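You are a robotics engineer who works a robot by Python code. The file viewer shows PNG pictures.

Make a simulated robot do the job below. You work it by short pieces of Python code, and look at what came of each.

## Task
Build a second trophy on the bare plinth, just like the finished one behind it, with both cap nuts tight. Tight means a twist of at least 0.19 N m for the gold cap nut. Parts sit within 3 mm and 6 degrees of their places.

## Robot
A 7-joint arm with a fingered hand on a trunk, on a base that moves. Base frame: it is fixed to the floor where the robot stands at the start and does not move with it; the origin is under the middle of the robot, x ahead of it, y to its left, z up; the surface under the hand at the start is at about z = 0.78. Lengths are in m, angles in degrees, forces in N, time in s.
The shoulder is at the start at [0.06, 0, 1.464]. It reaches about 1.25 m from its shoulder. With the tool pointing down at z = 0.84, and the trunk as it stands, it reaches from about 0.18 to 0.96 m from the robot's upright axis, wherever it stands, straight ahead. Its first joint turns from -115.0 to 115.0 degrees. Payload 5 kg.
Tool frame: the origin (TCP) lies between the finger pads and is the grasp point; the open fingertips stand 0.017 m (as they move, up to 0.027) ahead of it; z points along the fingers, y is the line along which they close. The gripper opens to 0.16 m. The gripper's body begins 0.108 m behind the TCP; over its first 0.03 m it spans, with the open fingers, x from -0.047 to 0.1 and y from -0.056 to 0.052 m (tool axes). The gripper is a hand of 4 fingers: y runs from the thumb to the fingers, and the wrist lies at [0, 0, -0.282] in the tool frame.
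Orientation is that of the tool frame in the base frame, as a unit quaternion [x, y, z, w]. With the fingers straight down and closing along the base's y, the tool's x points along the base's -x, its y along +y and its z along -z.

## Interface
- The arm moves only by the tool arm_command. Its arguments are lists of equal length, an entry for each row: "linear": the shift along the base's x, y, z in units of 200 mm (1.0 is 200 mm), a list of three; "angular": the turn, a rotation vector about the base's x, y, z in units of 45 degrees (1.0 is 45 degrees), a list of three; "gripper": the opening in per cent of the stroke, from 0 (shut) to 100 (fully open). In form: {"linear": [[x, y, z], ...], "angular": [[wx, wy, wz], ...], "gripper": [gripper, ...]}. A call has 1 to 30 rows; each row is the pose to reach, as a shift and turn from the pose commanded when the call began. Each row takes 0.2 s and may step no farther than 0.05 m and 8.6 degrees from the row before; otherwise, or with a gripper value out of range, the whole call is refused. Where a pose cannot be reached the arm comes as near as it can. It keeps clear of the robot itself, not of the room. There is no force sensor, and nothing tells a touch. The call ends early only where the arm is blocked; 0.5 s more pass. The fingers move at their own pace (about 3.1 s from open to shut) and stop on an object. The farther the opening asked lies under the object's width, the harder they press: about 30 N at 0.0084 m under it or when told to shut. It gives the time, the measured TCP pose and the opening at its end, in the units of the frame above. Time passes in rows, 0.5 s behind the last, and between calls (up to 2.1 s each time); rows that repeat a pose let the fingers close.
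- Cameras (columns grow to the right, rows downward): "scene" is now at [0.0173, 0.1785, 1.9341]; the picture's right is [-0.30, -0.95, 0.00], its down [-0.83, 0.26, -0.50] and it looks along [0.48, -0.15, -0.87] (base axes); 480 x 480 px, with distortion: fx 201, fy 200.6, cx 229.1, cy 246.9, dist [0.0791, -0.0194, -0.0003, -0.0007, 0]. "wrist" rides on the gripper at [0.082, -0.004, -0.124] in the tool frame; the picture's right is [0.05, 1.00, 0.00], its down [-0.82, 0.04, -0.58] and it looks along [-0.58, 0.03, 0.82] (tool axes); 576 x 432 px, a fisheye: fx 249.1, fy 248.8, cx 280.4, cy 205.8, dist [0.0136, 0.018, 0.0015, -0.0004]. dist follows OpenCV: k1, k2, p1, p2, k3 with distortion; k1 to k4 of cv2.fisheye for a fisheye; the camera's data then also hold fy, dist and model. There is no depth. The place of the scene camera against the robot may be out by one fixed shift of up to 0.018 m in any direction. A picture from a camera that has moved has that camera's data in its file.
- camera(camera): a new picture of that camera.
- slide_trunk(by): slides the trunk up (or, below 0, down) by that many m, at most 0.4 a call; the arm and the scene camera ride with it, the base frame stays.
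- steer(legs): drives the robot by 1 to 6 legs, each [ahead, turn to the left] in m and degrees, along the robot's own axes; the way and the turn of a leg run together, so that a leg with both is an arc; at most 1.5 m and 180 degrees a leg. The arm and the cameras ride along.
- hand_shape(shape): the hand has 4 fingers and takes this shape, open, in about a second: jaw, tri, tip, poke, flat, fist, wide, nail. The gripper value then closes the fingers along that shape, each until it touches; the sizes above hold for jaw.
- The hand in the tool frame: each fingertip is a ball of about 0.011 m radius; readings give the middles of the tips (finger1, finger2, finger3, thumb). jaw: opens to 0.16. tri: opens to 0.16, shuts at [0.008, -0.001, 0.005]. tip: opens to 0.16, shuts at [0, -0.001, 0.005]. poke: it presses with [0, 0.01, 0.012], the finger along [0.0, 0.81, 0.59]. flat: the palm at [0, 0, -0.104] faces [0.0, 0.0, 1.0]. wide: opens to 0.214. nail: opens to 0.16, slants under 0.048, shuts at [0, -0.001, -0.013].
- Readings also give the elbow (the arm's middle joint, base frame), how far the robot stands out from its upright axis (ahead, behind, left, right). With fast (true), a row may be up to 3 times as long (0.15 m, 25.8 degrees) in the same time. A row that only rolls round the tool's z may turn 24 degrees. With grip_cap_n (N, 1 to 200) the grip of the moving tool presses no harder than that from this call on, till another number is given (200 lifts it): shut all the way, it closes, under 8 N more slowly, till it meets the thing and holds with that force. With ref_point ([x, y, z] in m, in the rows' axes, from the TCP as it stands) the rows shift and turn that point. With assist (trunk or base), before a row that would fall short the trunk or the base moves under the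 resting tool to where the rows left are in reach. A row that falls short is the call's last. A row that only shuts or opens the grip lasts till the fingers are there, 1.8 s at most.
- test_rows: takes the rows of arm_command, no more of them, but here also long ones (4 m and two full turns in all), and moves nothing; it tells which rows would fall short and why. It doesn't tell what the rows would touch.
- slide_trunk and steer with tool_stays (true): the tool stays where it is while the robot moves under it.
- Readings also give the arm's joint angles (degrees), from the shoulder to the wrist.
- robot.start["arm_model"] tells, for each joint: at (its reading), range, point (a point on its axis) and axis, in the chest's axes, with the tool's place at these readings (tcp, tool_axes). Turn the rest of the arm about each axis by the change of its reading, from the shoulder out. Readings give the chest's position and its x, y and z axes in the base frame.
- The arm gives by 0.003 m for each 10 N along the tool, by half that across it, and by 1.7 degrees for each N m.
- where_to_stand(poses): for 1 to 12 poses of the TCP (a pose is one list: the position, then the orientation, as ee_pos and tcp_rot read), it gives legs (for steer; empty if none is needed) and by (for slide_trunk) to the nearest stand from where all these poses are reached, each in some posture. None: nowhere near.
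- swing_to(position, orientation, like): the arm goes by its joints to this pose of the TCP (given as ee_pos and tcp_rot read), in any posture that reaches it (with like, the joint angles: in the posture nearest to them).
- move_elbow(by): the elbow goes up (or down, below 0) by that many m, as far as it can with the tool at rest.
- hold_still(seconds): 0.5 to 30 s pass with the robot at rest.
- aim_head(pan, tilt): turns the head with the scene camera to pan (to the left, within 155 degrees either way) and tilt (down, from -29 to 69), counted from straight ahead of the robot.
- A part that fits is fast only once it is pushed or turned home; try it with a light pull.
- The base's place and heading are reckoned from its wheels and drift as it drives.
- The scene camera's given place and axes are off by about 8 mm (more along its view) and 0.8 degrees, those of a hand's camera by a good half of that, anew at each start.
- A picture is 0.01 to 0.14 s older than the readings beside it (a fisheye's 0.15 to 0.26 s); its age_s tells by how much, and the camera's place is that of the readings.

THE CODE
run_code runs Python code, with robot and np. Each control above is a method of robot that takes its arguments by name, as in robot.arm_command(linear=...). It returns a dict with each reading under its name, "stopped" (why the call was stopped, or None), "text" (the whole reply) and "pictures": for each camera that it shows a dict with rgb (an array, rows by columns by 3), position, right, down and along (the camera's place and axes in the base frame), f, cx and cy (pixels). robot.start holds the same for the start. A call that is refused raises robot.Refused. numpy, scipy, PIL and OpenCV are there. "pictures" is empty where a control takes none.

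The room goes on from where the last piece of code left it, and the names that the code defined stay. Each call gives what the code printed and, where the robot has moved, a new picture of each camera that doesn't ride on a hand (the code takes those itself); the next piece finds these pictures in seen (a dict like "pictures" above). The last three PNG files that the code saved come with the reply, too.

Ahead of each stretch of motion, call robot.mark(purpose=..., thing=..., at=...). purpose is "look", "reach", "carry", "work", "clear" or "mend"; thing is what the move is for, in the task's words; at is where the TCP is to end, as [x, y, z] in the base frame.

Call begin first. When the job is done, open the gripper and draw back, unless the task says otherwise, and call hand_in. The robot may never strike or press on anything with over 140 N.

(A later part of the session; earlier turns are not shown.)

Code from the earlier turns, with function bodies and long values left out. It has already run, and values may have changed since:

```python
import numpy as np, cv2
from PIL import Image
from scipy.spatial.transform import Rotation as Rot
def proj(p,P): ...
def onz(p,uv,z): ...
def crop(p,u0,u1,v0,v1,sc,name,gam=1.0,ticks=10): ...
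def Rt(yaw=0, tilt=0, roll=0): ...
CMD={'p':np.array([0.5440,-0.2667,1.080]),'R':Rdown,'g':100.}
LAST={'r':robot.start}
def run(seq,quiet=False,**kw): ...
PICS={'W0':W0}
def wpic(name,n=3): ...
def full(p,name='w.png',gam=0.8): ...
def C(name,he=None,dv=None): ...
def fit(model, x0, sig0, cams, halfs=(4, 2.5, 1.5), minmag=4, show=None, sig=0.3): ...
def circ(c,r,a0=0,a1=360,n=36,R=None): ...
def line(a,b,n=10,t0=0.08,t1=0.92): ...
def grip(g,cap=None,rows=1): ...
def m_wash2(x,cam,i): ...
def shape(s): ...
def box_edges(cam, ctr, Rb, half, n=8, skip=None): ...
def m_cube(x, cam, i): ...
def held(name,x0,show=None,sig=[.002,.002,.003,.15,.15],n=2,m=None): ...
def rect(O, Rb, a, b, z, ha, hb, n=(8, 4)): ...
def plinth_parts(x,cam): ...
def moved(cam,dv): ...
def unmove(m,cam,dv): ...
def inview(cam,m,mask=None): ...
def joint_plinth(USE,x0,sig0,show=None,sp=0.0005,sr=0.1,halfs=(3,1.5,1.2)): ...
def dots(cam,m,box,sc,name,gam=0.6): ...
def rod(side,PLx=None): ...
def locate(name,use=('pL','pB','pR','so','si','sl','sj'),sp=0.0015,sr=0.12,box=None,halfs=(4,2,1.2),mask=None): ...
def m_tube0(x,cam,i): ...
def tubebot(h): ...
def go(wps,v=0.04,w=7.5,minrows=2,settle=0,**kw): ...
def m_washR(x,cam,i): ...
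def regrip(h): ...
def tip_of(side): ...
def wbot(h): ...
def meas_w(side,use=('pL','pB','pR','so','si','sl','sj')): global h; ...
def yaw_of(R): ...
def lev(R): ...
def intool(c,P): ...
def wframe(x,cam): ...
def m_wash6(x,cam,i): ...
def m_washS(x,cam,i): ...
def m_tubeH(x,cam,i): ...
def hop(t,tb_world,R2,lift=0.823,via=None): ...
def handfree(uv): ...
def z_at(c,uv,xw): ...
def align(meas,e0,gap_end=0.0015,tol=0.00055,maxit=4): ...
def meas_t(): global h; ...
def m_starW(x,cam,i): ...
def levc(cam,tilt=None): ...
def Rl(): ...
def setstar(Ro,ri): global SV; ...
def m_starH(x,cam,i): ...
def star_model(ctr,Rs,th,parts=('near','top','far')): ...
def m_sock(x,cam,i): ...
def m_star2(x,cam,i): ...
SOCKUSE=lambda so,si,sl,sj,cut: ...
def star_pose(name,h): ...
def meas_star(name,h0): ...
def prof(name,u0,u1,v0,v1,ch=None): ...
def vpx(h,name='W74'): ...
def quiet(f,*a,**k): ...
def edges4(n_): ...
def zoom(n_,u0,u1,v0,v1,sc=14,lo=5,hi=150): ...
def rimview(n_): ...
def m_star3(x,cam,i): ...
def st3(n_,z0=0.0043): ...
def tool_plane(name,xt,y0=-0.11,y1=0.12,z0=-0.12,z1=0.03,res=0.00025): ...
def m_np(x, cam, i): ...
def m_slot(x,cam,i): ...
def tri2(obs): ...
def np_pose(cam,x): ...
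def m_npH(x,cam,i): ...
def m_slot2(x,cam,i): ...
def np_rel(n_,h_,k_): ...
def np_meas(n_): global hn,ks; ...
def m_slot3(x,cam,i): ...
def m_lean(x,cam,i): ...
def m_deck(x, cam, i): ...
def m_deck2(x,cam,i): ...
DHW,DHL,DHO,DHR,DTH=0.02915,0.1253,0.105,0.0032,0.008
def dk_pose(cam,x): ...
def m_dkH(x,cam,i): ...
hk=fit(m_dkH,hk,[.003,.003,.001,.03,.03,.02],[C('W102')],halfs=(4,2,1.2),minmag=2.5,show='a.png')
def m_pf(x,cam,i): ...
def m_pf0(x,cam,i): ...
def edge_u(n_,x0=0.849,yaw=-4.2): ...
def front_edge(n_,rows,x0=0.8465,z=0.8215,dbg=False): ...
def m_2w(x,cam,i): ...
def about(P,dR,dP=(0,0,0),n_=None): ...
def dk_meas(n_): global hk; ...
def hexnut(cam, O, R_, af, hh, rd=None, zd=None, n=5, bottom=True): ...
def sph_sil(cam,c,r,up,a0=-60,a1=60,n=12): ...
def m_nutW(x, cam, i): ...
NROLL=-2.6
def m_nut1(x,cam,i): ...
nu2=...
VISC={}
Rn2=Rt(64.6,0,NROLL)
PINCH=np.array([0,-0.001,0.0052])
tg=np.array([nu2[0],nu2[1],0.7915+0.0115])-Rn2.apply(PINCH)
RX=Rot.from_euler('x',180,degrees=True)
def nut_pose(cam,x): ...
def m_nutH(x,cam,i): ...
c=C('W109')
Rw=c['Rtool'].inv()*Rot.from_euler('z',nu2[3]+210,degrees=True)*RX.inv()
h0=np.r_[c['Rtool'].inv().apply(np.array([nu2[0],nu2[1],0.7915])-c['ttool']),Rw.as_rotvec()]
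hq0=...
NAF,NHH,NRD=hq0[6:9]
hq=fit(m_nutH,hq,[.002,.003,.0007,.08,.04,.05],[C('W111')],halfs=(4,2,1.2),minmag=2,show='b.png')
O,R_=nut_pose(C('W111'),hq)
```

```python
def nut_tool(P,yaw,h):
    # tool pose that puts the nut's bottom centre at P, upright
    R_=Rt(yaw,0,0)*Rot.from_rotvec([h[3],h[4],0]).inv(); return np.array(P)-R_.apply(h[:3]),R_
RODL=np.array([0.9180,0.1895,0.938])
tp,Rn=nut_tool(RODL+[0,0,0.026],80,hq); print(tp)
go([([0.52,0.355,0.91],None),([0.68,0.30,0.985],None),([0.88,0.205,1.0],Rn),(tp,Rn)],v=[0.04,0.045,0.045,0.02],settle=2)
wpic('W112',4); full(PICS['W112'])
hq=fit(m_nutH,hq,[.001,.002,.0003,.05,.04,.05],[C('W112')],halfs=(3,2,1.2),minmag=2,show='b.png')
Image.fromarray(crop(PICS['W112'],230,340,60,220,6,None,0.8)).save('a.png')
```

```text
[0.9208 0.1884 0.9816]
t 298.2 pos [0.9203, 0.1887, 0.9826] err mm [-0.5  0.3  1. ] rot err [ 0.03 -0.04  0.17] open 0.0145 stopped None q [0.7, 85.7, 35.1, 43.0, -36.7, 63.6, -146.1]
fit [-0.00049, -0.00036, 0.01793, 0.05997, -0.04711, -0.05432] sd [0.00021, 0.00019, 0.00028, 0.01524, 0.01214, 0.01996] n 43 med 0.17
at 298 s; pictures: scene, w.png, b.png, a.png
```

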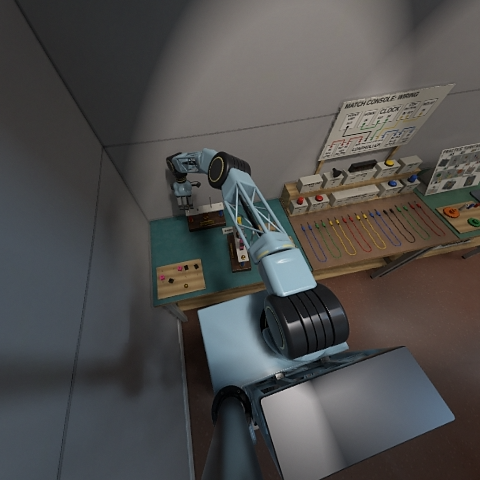

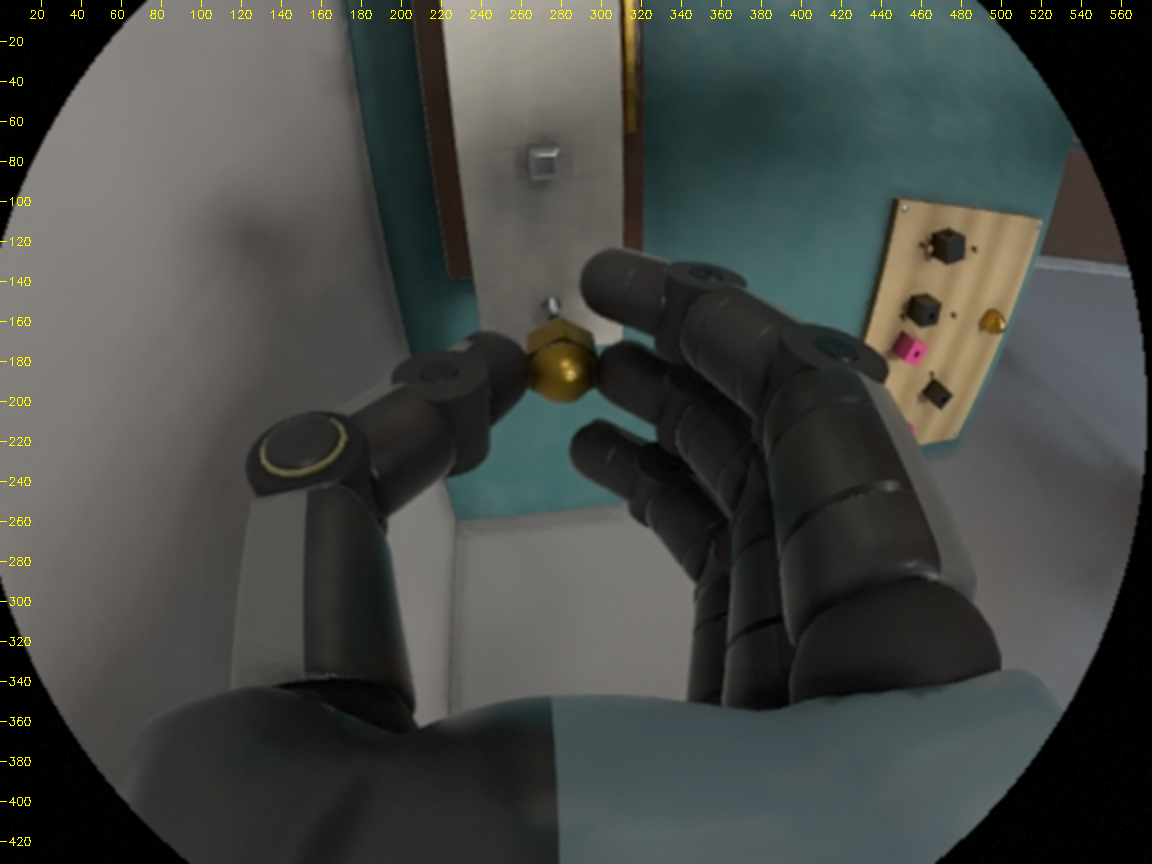

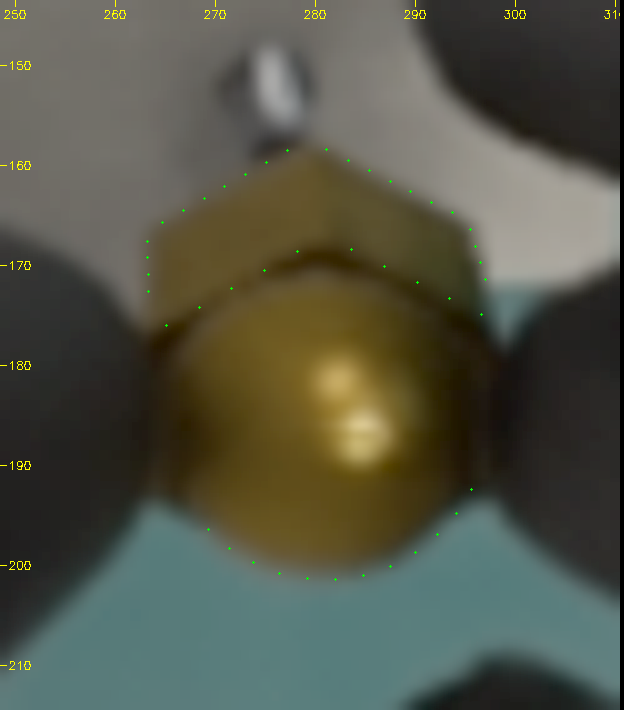

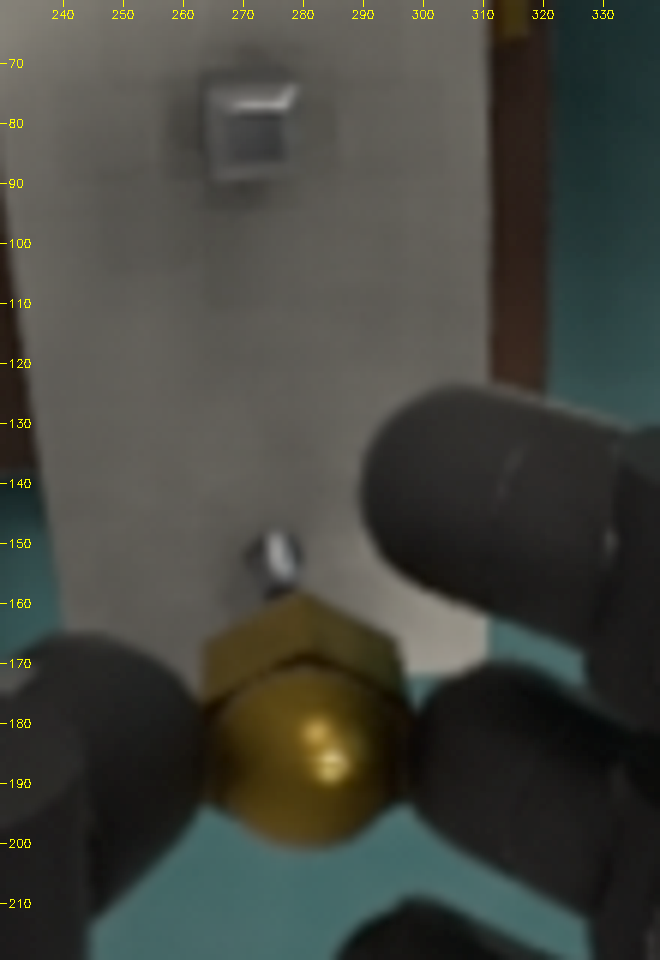

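```python
DZ=0.9281; STUD=0.045; STH_,STW,STT=0.0172,0.005,0.0032
def m_dkL(x,cam,i):
    O=np.array([x[0],x[1],DZ]); Rb=Rot.from_euler('z',x[2],degrees=True); V=lambda a,b,z=0:O+Rb.apply([a,b-DHO,z]); hw=x[3]   # origin: left hole
    m=[line(V(hw,0.0),V(hw,0.105),14,.05,.95),line(V(-hw,0.0),V(-hw,0.07),12,.05,.95)]
    m+=rect(V(0,x[4]),Rb,0,0,x[5],x[6],x[6],(3,3))
    if ENDV: m+=[line(V(-hw,x[7]),V(-hw+0.008,x[7]),4)]
    return m
ENDV=True
dl=fit(m_dkL,[0.918,0.1895,-4.2,DHW,STUD,STH_,STT,DHL],[.003,.003,1,.0005,.0002,.0002,.0005,.002],[C('W112')],halfs=(4,2,1.2),minmag=1.5,show='a.png')
print(onz(C('W112'),(275.2,151.7),DZ),onz(C('W112'),(275.8,156.7),0.938), onz(C('W112'),(272,82),DZ+STH_))
O,R_=nut_pose(C('W112'),hq); print(O,R_.apply([0,0,1]))
Image.fromarray(np.hstack([zoom('W112',255,290,64,99,20,20,160),zoom('W112',258,293,135,170,20,20,160)])).save('b.png')
Image.fromarray(np.hstack([crop(PICS['W99'],265,305,108,155,14,None,1),crop(PICS['W101'],265,305,120,167,14,None,1)])).save('c.png')
```

```text
fit [0.91918, 0.19143, -4.00512, 0.02915, 0.04502, 0.0172, 0.00293, 0.12465] sd [0.0002, 0.00025, 0.16764, 8e-05, 0.0002, 0.0002, 0.0001, 0.00043] n 42 med 0.08
[[0.9191 0.1899 0.9281]] [[0.9194 0.1895 0.938 ]] [[0.9149 0.1314 0.9453]]
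[0.9193 0.1899 0.9644] [ 0.0228 -0.0769  0.9968]
at 298 s; pictures: a.png, b.png, c.png
```

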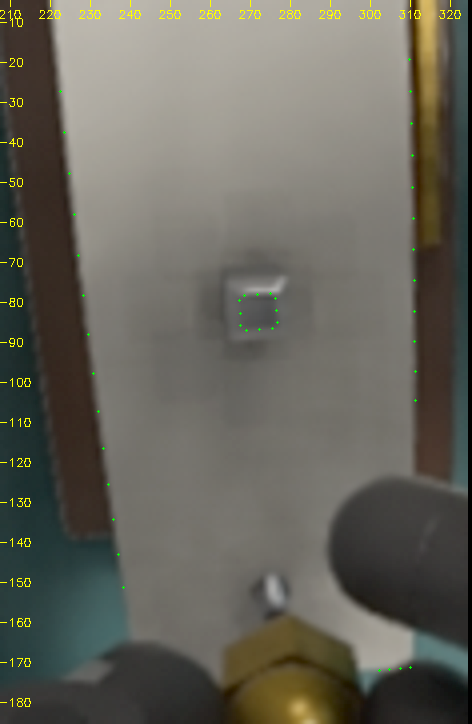

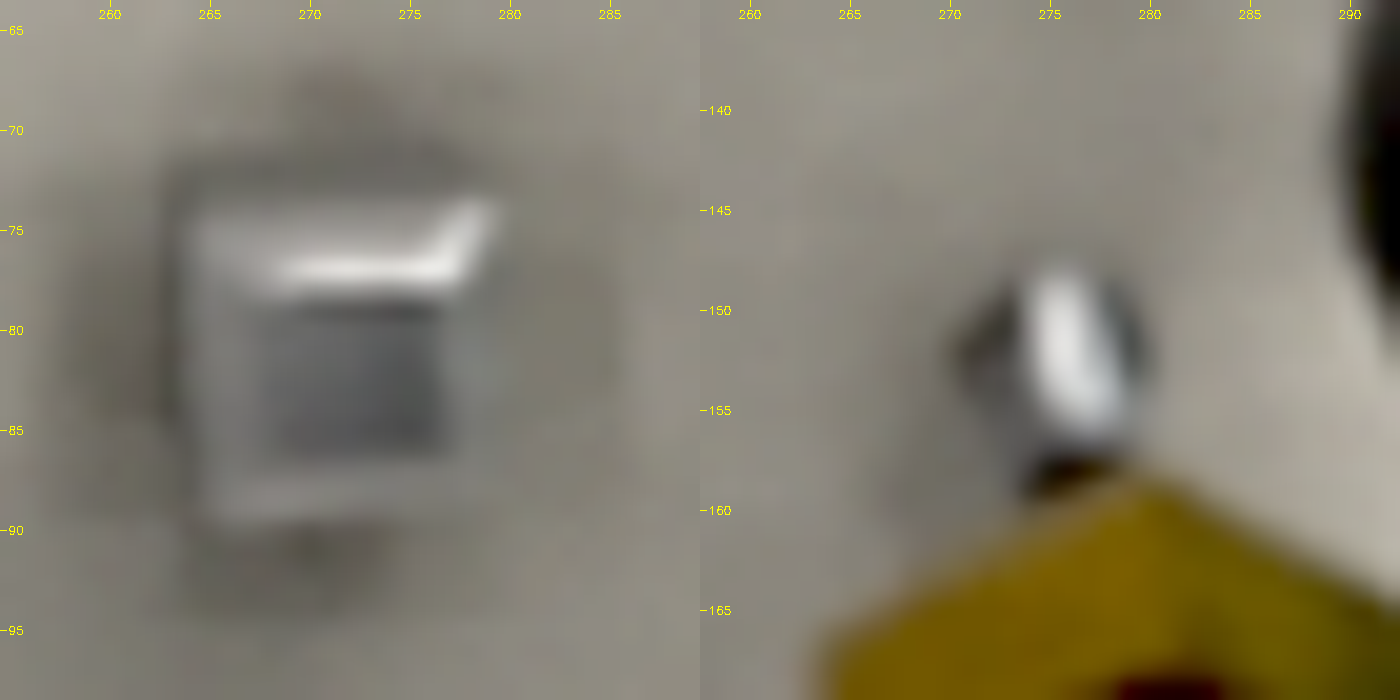

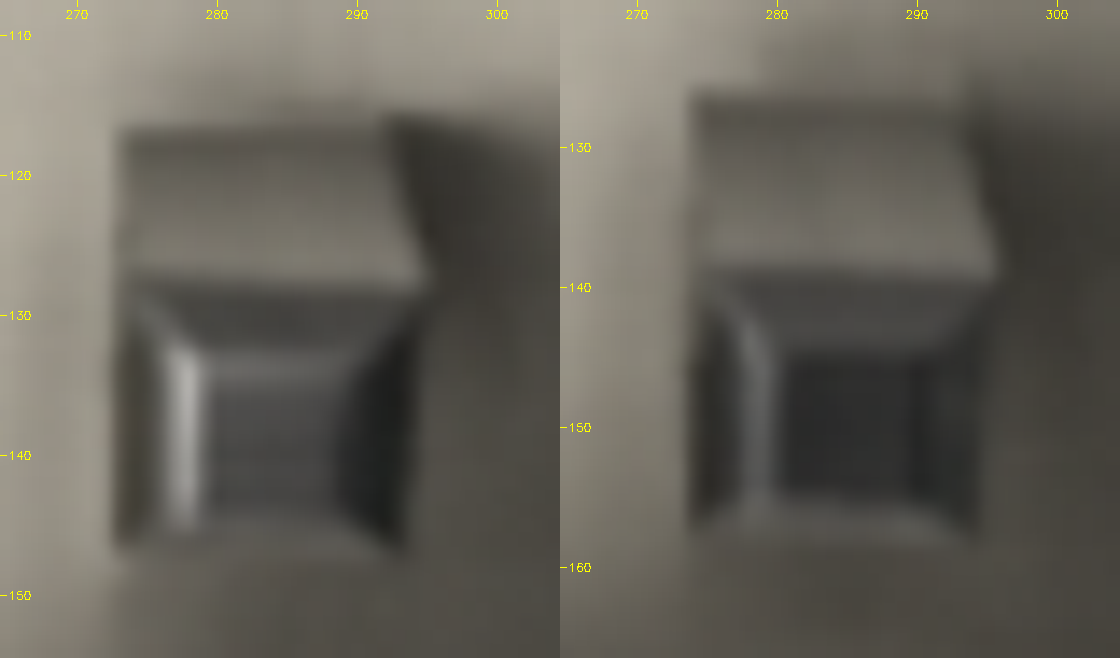

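```python
def overlay(n_,box,sc,items,lo=10,hi=170):
    u0,u1,v0,v1=box; im=zoom(n_,u0,u1,v0,v1,sc,lo,hi)
    for P,col in items:
        for q in proj(C(n_),P): cv2.circle(im,tuple(np.round((q-[u0,v0]+.5)*sc).astype(int).tolist()),2,col,-1)
    return im
im1=overlay('W112',(258,293,135,170),20,[(circ([0.9192,0.1911,DZ],0.0035,n=24)[0],(255,255,0)),(circ([0.9192,0.1911,0.938],0.0029,n=24)[0],(0,255,0))])
def m_studH(x,cam,i):
    O,R_=dk_pose(cam,hk101); V=lambda a,b,c=0:O+R_.apply([x[0]+a,x[1]+b,-c]); w,h1,h2,w2=x[2:6]
    return [line(V(w,-w),V(w,w),5,.15,.85),line(V(w,-w,h1),V(w,w,h1),5,.15,.85),line(V(w,-w,h1),V(-w,-w,h1),4),line(V(w,w,h1),V(-w,w,h1),4),line(V(-w,-w,h1),V(-w,w,h1),4,.2,.8),line(V(w2,-w2,h2),V(w2,w2,h2),3,.3,.8),line(V(-w2,-w2,h2),V(-w2,w2,h2),3,.3,.8)]
hk101=quiet(fit,m_dkH,hk,[.002,.002,.0007,.02,.02,.02],[C('W101')],halfs=(3,2,1.2),minmag=2.5)
xs_=fit(m_studH,[0.045,0,0.005,0.015,0.017,0.003],[.003,.002,.001,.004,.004,.001],[C('W101')],halfs=(3,2,1.2),minmag=1.5,show='b.png')
Image.fromarray(im1).save('a.png')
```

```text
fit [0.04506, 0.00022, 0.00528, 0.01515, 0.01694, 0.0044] sd [0.0002, 0.00012, 0.00013, 0.0008, 0.00057, 0.00013] n 23 med 0.12
at 298 s; pictures: b.png, a.png
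```

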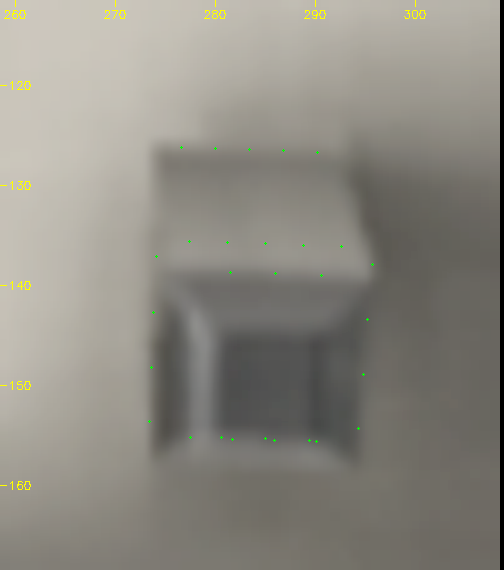

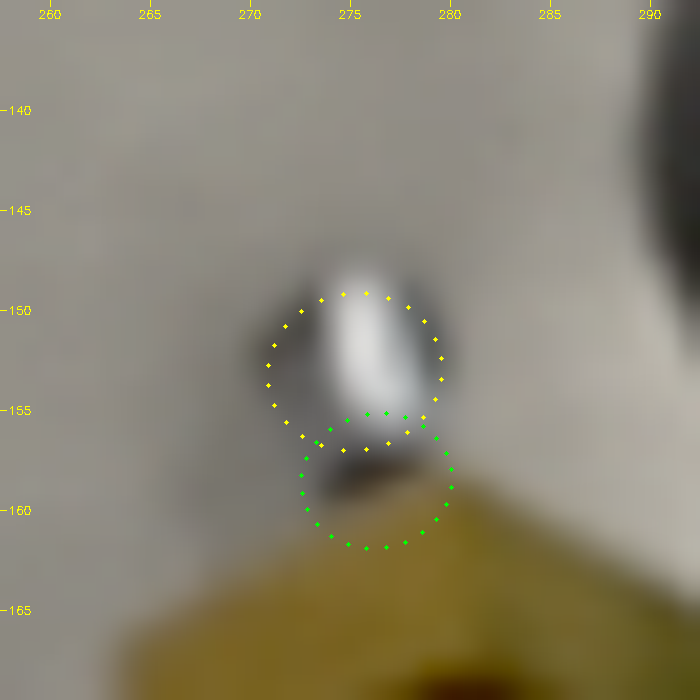

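```python
def m_nutH2(x,cam,i):
    O,R_=nut_pose(cam,x); af,hh,rd=NAF,NHH,NRD; rc=af/np.sqrt(3)
    P=lambda deg,z:O+R_.apply([rc*np.cos(np.radians(deg-30)),rc*np.sin(np.radians(deg-30)),z])
    m=[line(P(0,0),P(s,0),8,.12,.9) for s in (60,-60)]+[line(P(s,0),P(s,hh),5,.1,.7) for s in (60,-60)]
    m.append(sph_sil(cam,O+R_.apply([0,0,hh]),rd-0.0003,R_.apply([0,0,1.]),-55,55,14)); return m
def nut_meas(n_,new=True,dk=True):
    global hq,dl
    if new: wpic(n_,5)
    cam=C(n_); h0=hq.copy(); h0[4]=-0.005
    hq=fit(m_nutH2,h0,[.001,.002,.0003,.05,.015,.05],[cam],halfs=(3,2,1.2),minmag=2,show='b.png')
    O,R_=nut_pose(cam,hq)
    if dk: dl=fit(m_dkL,[dl[0],dl[1],-4.1,DHW,STUD,STH_,0.00295,DHL],[.003,.003,.5,.0002,.0001,.0001,.0002,.001],[cam],halfs=(4,2,1.2),minmag=1.5,show='a.png')
    e=np.array([dl[0],dl[1]-0.0006,0.938])-O; print('nut',O,'up',R_.apply([0,0,1]),'rod-nut',np.round(e*1000,2),LAST['r']['fingertips']); return e,O,R_
e,O,R_=nut_meas('W112',False)
up=R_.apply([0,0,1]); dR=Rot.from_rotvec(np.cross(up,[0,0,1]))
pn,Rn=about(O,dR,e+[0,0,0.0025],'W112')
go([(pn+[0,0,0.006],Rn),(pn,Rn)],v=[0.01,0.004],w=2,settle=1)
ENDV=False
e,O,R_=nut_meas('W113')
```

```text
fit [-0.00044, -0.00032, 0.01801, 0.05891, -0.0201, -0.0571] sd [0.00019, 0.0002, 0.00028, 0.01894, 0.01155, 0.02308] n 39 med 0.17
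fit [0.91919, 0.19144, -4.01073, 0.02915, 0.04501, 0.0172, 0.00292, 0.12472] sd [0.00019, 0.00017, 0.16023, 7e-05, 0.0001, 0.0001, 9e-05, 0.00037] n 41 med 0.07
nut [0.9193 0.1898 0.9643] up [ 0.0279 -0.0505  0.9983] rod-nut [ -0.1    1.01 -26.29] [[0.0293, 0.0137, 0.0066], [-0.0002, 0.0199, 0.0071], [-0.0298, 0.015, 0.0048], [-0.0004, -0.0218, 0.0049]]
t 300.1 pos [0.9211, 0.1903, 0.9575] err mm [ 0.9 -0.  -0.4] rot err [0.18 0.01 0.19] open 0.0152 stopped None q [-1.0, 86.8, 32.9, 42.8, -38.4, 61.3, -144.0]
fit [-0.00035, -8e-05, 0.01807, 0.04554, -0.01697, -0.0796] sd [0.00019, 0.00021, 0.00028, 0.01971, 0.01147, 0.02514] n 39 med 0.17
fit [0.91855, 0.19083, -4.06533, 0.02914, 0.045, 0.0172, 0.00287, 0.1253] sd [0.00017, 0.00024, 0.14438, 6e-05, 0.0001, 0.0001, 0.00014, 0.001] n 37 med 0.09
nut [0.9192 0.19   0.9396] up [ 0.014  -0.0024  0.9999] rod-nut [-0.61  0.22 -1.58] [[0.0306, 0.0141, 0.0047], [-0.0002, 0.0199, 0.0071], [-0.0298, 0.015, 0.0048], [-0.0004, -0.0218, 0.0049]]
at 300 s; pictures: scene, b.png, a.png
```

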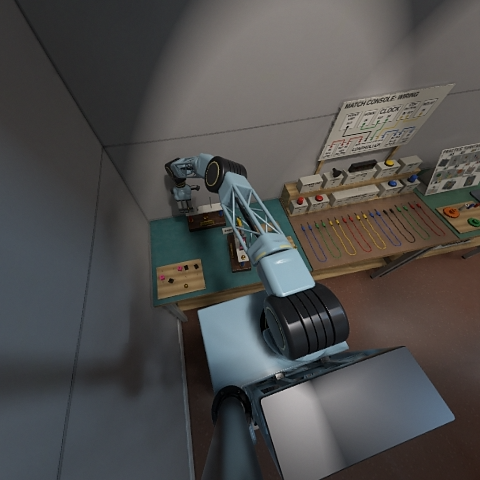

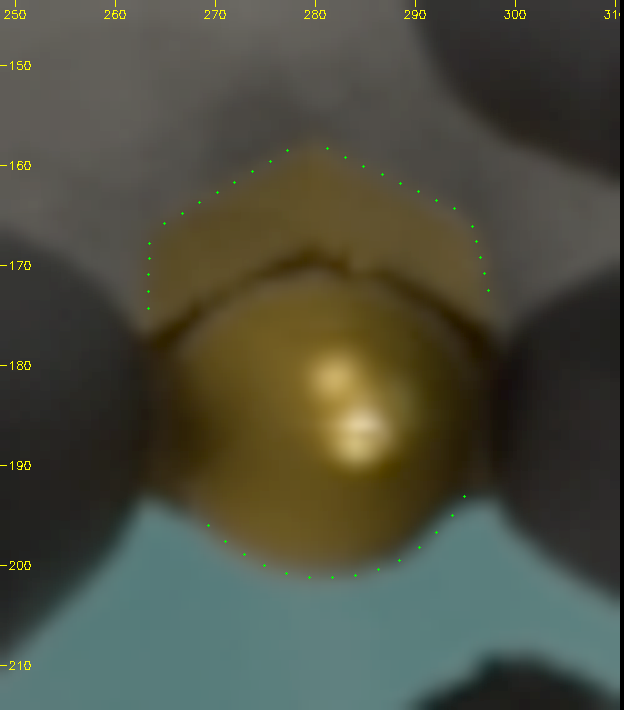

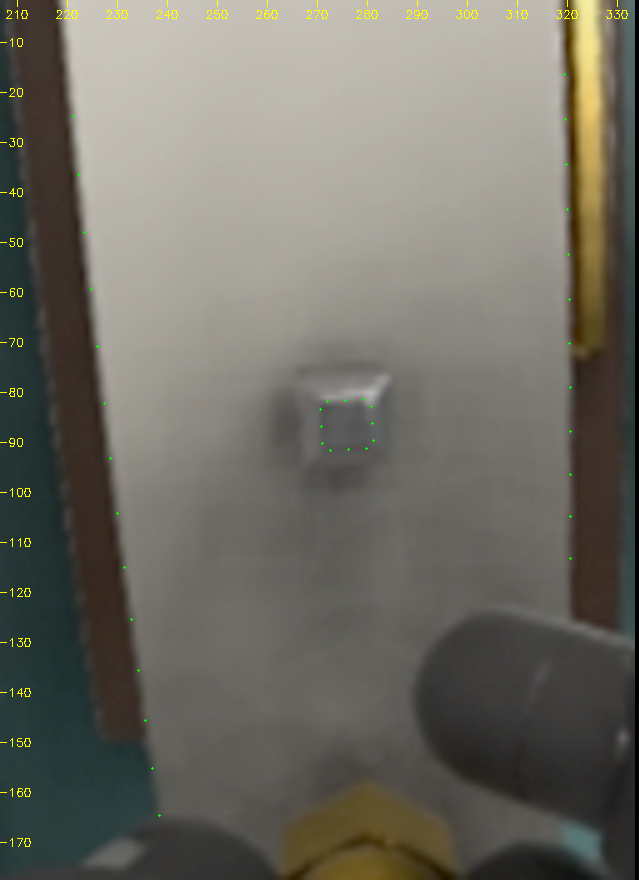

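```python
go([(CMD['p']+[-0.0005,0.0002,-0.006],None)],v=0.002,settle=1)
e,O,R_=nut_meas('W114')
```

```text
t 301.8 pos [0.919, 0.1897, 0.9514] err mm [-0.7 -0.8 -0.5] rot err [ 0.08 -0.23  0.19] open 0.0149 stopped None q [-1.0, 87.3, 32.8, 42.6, -38.4, 61.0, -144.0]
fit [-0.00054, 0.00057, 0.01814, 0.0432, -0.01911, -0.08089] sd [0.0002, 0.00023, 0.00028, 0.02097, 0.01175, 0.02678] n 39 med 0.21
fit [0.9183, 0.19107, -4.0798, 0.02911, 0.045, 0.0172, 0.00292, 0.1253] sd [0.00019, 0.00018, 0.15293, 7e-05, 0.0001, 0.0001, 0.0001, 0.001] n 37 med 0.10
nut [0.9173 0.1905 0.9335] up [ 0.0138 -0.0042  0.9999] rod-nut [ 0.99 -0.02  4.49] [[0.0306, 0.0141, 0.0047], [0.001, 0.0213, 0.0066], [-0.0298, 0.015, 0.0048], [0.0003, -0.0211, 0.0038]]
at 302 s; pictures: scene, b.png, a.png
```

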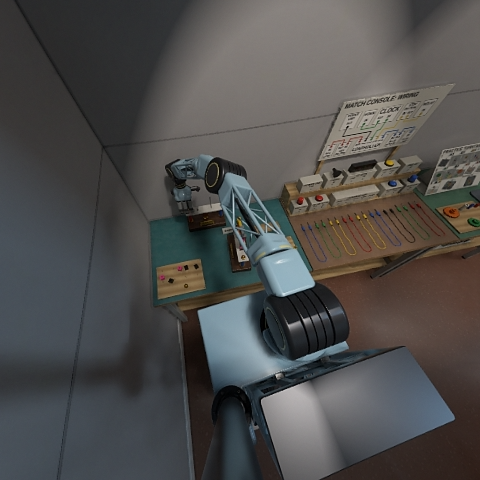

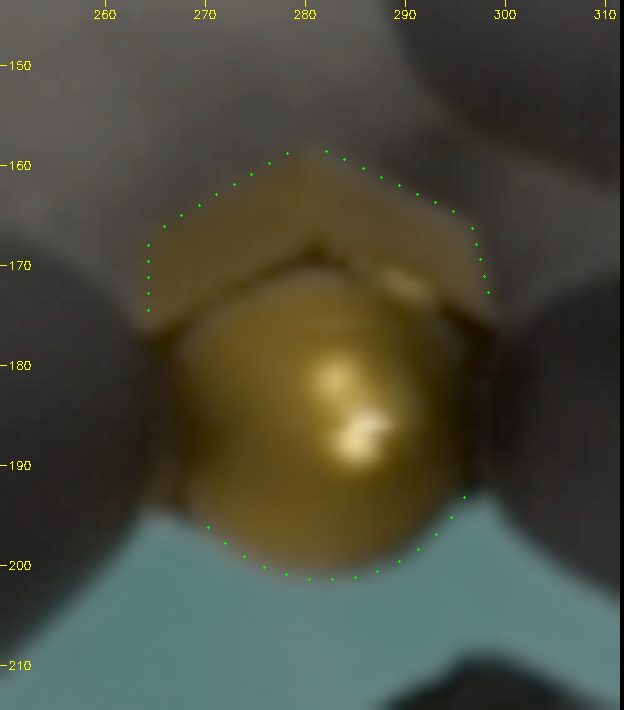

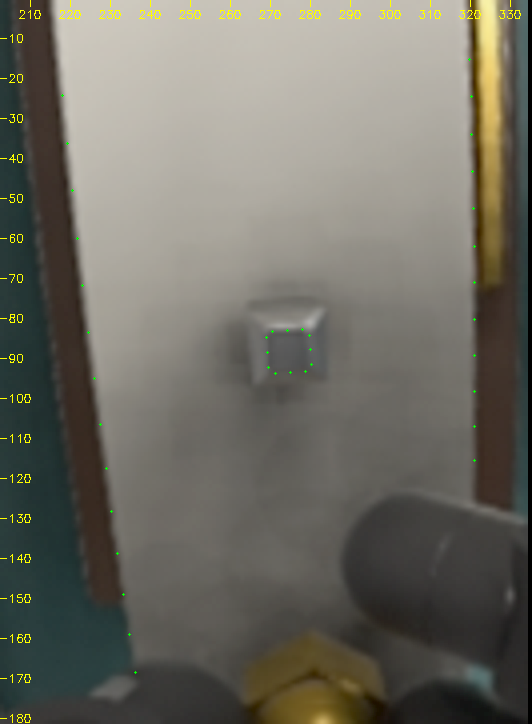

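```python
go([(CMD['p']+[0.0005,0.0001,-0.004],None)],v=0.002,settle=1)
e,O,R_=nut_meas('W115')
```

```text
t 303.0 pos [0.9197, 0.189, 0.9478] err mm [-0.5 -1.6 -0.1] rot err [ 0.16 -0.15  0.03] open 0.0145 stopped None q [-1.2, 87.8, 32.8, 41.9, -38.4, 61.1, -144.2]
fit [-0.00093, 0.00083, 0.01823, 0.03556, -0.02117, -0.07965] sd [0.00019, 0.00021, 0.00028, 0.0196, 0.01146, 0.02685] n 37 med 0.18
fit [0.91826, 0.19073, -4.13637, 0.02905, 0.045, 0.0172, 0.00284, 0.1253] sd [0.00019, 0.00018, 0.15165, 6e-05, 0.0001, 0.0001, 0.0001, 0.001] n 38 med 0.08
nut [0.9176 0.1913 0.9299] up [ 0.0222 -0.0076  0.9997] rod-nut [ 0.62 -1.14  8.1 ] [[0.0306, 0.0141, 0.0047], [0.001, 0.0213, 0.0066], [-0.0298, 0.015, 0.0048], [0.0003, -0.0211, 0.0038]]
at 303 s; pictures: scene, b.png, a.png
```

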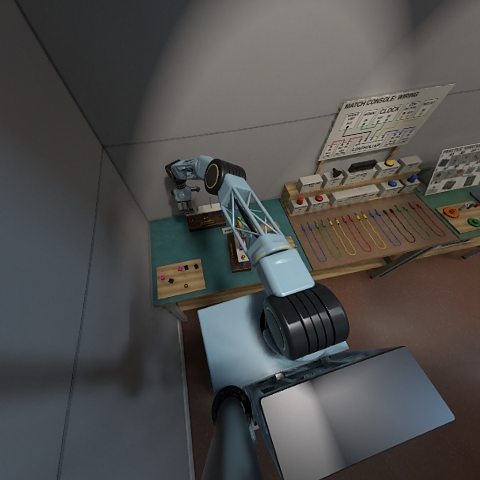

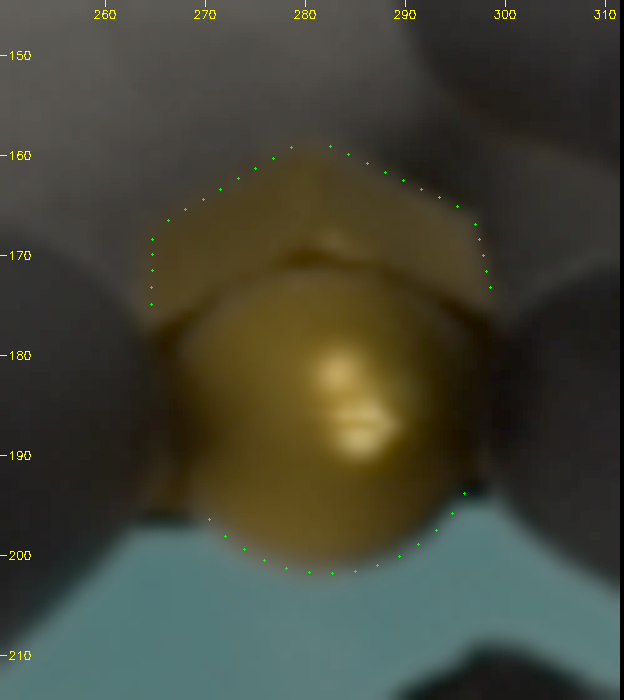

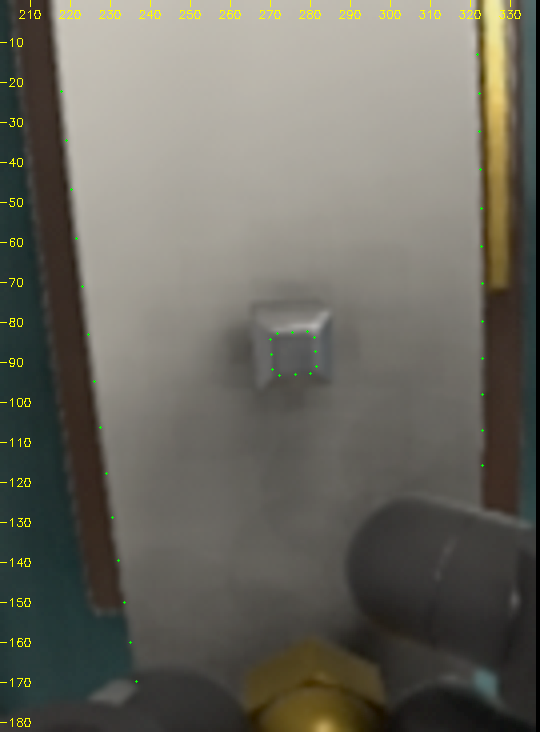

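```python
PIN=np.array([0.0003,0,0.0052])
def turn_seq(deg,ctr,dz=0,g=None,w=8.0,blend=0.5):
    p0,R0=CMD['p'].copy(),CMD['R']; c0=p0+R0.apply(PIN); c1=np.array([ctr[0],ctr[1],c0[2]])
    N=int(np.ceil(abs(deg)/w))+2; wt=np.ones(N); wt[0]=.5; wt[-2:]=(.65,.25); s=np.cumsum(wt)/wt.sum()
    while abs(deg)*np.diff(np.r_[0,s]).max()>w+0.3: N+=1; wt=np.ones(N); wt[0]=.5; wt[-2:]=(.65,.25); s=np.cumsum(wt)/wt.sum()
    out=[]
    for si in s:
        R_=Rot.from_euler('z',deg*si,degrees=True)*R0; c=c0+(c1-c0)*min(1,si/blend)+[0,0,dz*si]
        out.append((c-R_.apply(PIN),R_,CMD['g'] if g is None else g))
    return out
def cur_yaw(): ex=CMD['R'].apply([0,1,0]); return np.degrees(np.arctan2(ex[1],ex[0]))-90
AXL=np.array([0.9187,0.1897])
robot.mark(purpose='work',thing='gold cap nut',at=[0.9187,0.1897,0.946])
seq=turn_seq(-120,AXL,-0.0015)
run(seq+[seq[-1]]); print(cur_yaw())
e,O,R_=nut_meas('W116',dk=False); full(PICS['W116'])
```

```text
t 307.1 pos [0.9175, 0.1886, 0.9477] err mm [-1.3 -0.6  1.3] rot err [-0.01  0.04 -0.18] open 0.0153 stopped None q [-4.8, 81.3, 15.2, 52.0, -16.5, 46.5, -31.4]
-40.13294264477393
fit [-0.00106, -0.00045, 0.01817, 0.09168, -0.00387, -0.12601] sd [0.00019, 0.00022, 0.00029, 0.02371, 0.01354, 0.0247] n 39 med 0.25
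nut [0.9184 0.1888 0.9291] up [0.0304 0.0175 0.9994] rod-nut [-0.14  1.32  8.92] [[0.0298, 0.0127, 0.004], [-0.0008, 0.0204, 0.0073], [-0.0302, 0.0139, 0.005], [0.0003, -0.0211, 0.0038]]
at 307 s; pictures: scene, b.png, w.png
```

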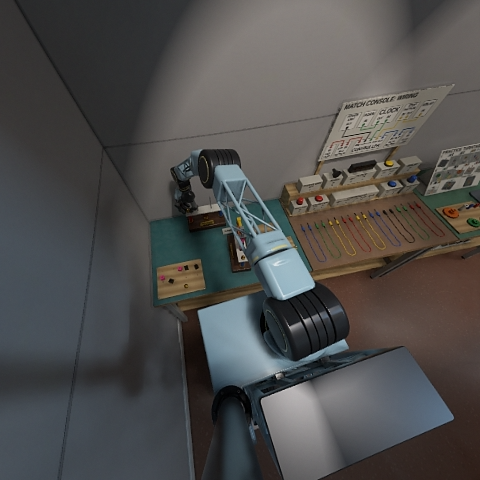

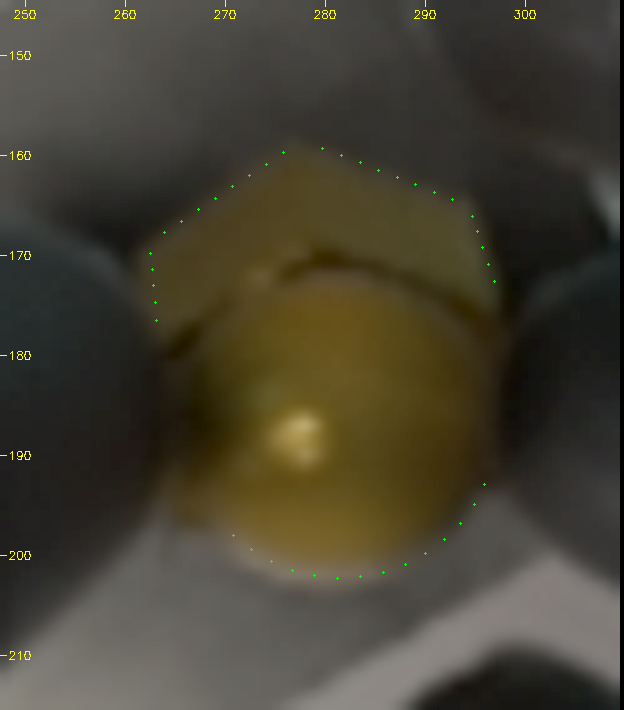

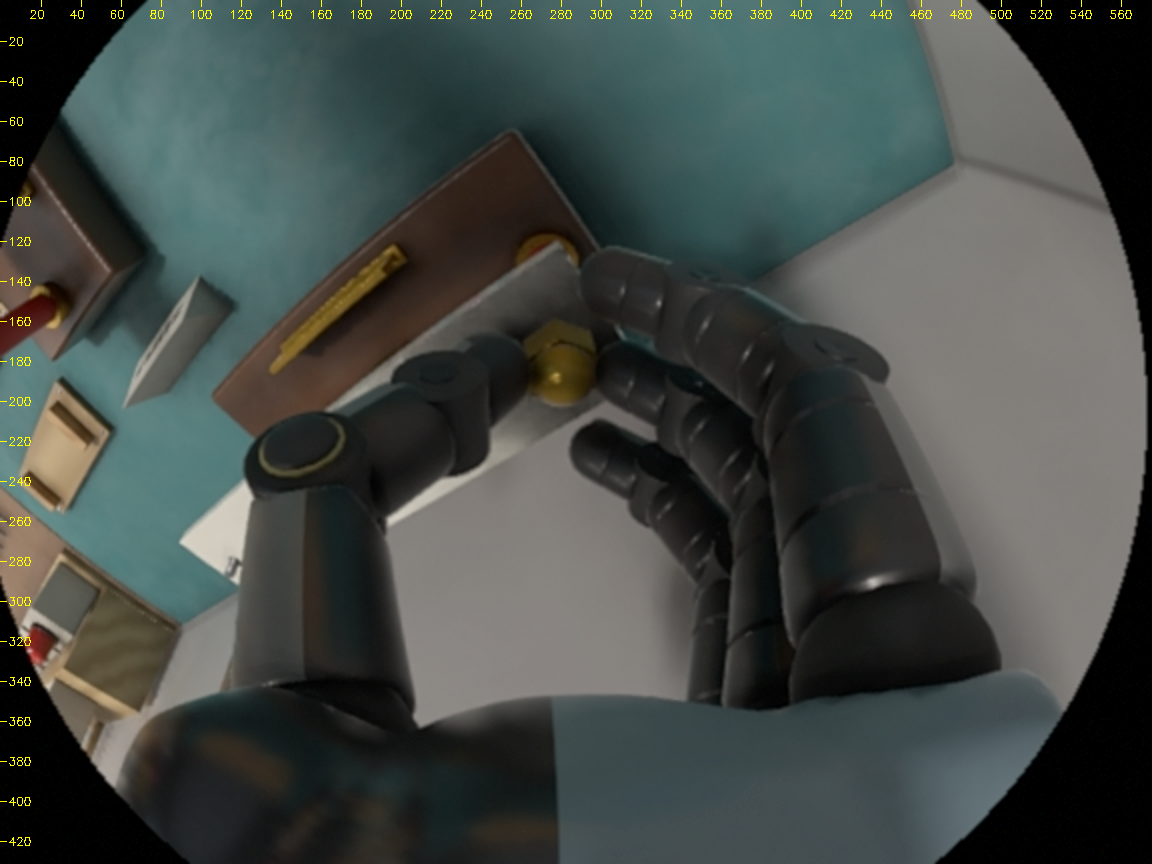

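```python
seq=turn_seq(-90,AXL,-0.0003)
run(seq+[seq[-1]]); print(cur_yaw())
e,O,R_=nut_meas('W117',dk=False); full(PICS['W117'])
```

```text
t 310.2 pos [0.9175, 0.1903, 0.9484] err mm [-0.7  0.7  2.3] rot err [-0.07  0.21  0.04] open 0.0149 stopped None q [-15.8, 80.0, -6.0, 53.3, 5.7, 44.1, 50.9]
-130.13294264477392
fit [-0.00089, -0.00064, 0.01801, 0.06661, 0.00778, -0.14055] sd [0.00018, 0.00023, 0.00028, 0.02277, 0.01182, 0.0255] n 38 med 0.19
nut [0.9172 0.189  0.9288] up [-0.0065 -0.0244  0.9997] rod-nut [1.07 1.16 9.17] [[0.0298, 0.0127, 0.004], [-0.0008, 0.0204, 0.0073], [-0.0302, 0.0139, 0.005], [0.0003, -0.0211, 0.0038]]
at 310 s; pictures: scene, b.png, w.png
```

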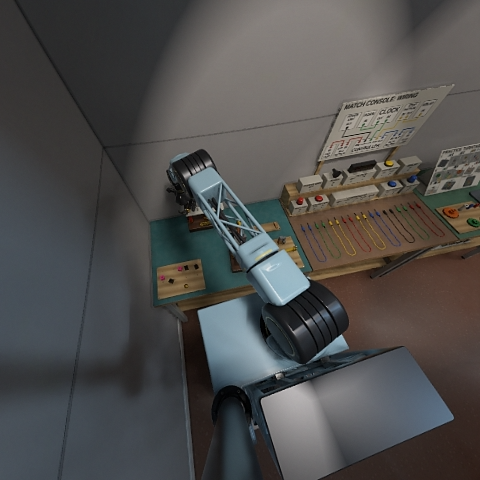

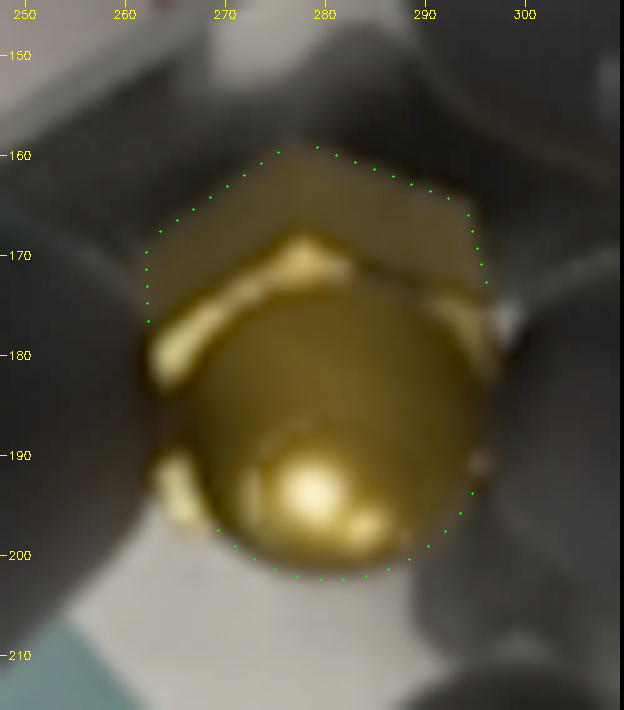

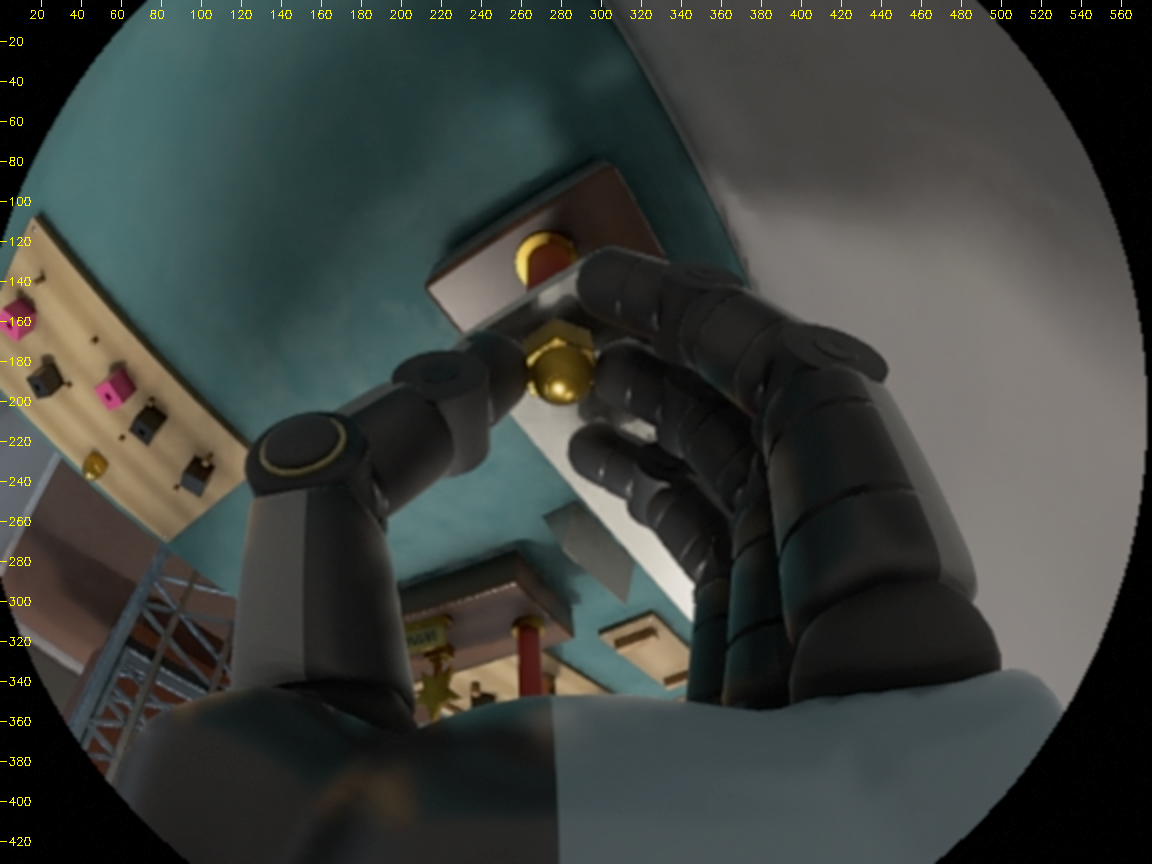

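```python
def back_seq(deg,ctr,z_end,g0=19,g1=22,up=0.004,w=16.,Rend=None):
    p0,R0=CMD['p'].copy(),CMD['R']; c0=p0+R0.apply(PIN); c1=np.array([ctr[0],ctr[1],z_end])
    N=int(np.ceil(abs(deg)/w))+2; wt=np.ones(N); wt[0]=.4; wt[-2:]=(.6,.2); s=np.cumsum(wt)/wt.sum(); out=[]
    for si in s:
        R_=Rot.from_euler('z',deg*si,degrees=True)*R0; c=c0+(c1-c0)*min(1,2*si)+[0,0,up*min(1,si/0.1,(1-si)/0.15)]
        out.append((c-R_.apply(PIN),R_,g0+(g1-g0)*min(1,max(0,(si-0.15)/0.15),(1-si)/0.15)))
    return out
grip(19)
zc=0.9288+0.0125
seq=back_seq(188,AXL,zc)
run(seq+[seq[-1]],fast=True); print(cur_yaw())
wpic('W118',4)
h0=hq.copy(); h0[5]=0; h0[2]=C('W118')['ttool'][2]-0.929; h0[:2]=0,0
h_=fit(m_nutH2,h0,[.003,.003,.0005,.03,.015,.15],[C('W118')],halfs=(4,2,1.2),minmag=2,show='b.png')
print(nut_pose(C('W118'),h_)[0]); full(PICS['W118'])
```

```text
t 311.7 pos [0.9187, 0.1888, 0.9458] err mm [ 0.5 -0.8 -0.3] rot err [-0.13  0.32  0.3 ] open 0.0311 stopped None q [-15.8, 80.1, -6.1, 53.3, 5.6, 44.1, 50.8]
[[0.0305, 0.0253, 0.0061], [-0.0004, 0.0261, 0.0056], [-0.0297, 0.025, 0.0056], [0.0004, -0.0281, 0.0044]]
t 315.3 pos [0.9182, 0.1886, 0.9466] err mm [-1.  -1.3  0.1] rot err [0.05 0.23 0.05] open 0.0323 stopped None q [-1.6, 87.6, 30.2, 42.0, -34.2, 59.8, -124.1]
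57.86705735522608
fit [-0.00191, -0.00085, 0.01788, 0.05688, -0.00015, -0.04854] sd [0.00025, 0.0002, 0.00046, 0.01911, 0.01346, 0.0252] n 38 med 0.14
[0.9189 0.1906 0.9288]
at 315 s; pictures: scene, b.png, w.png
```

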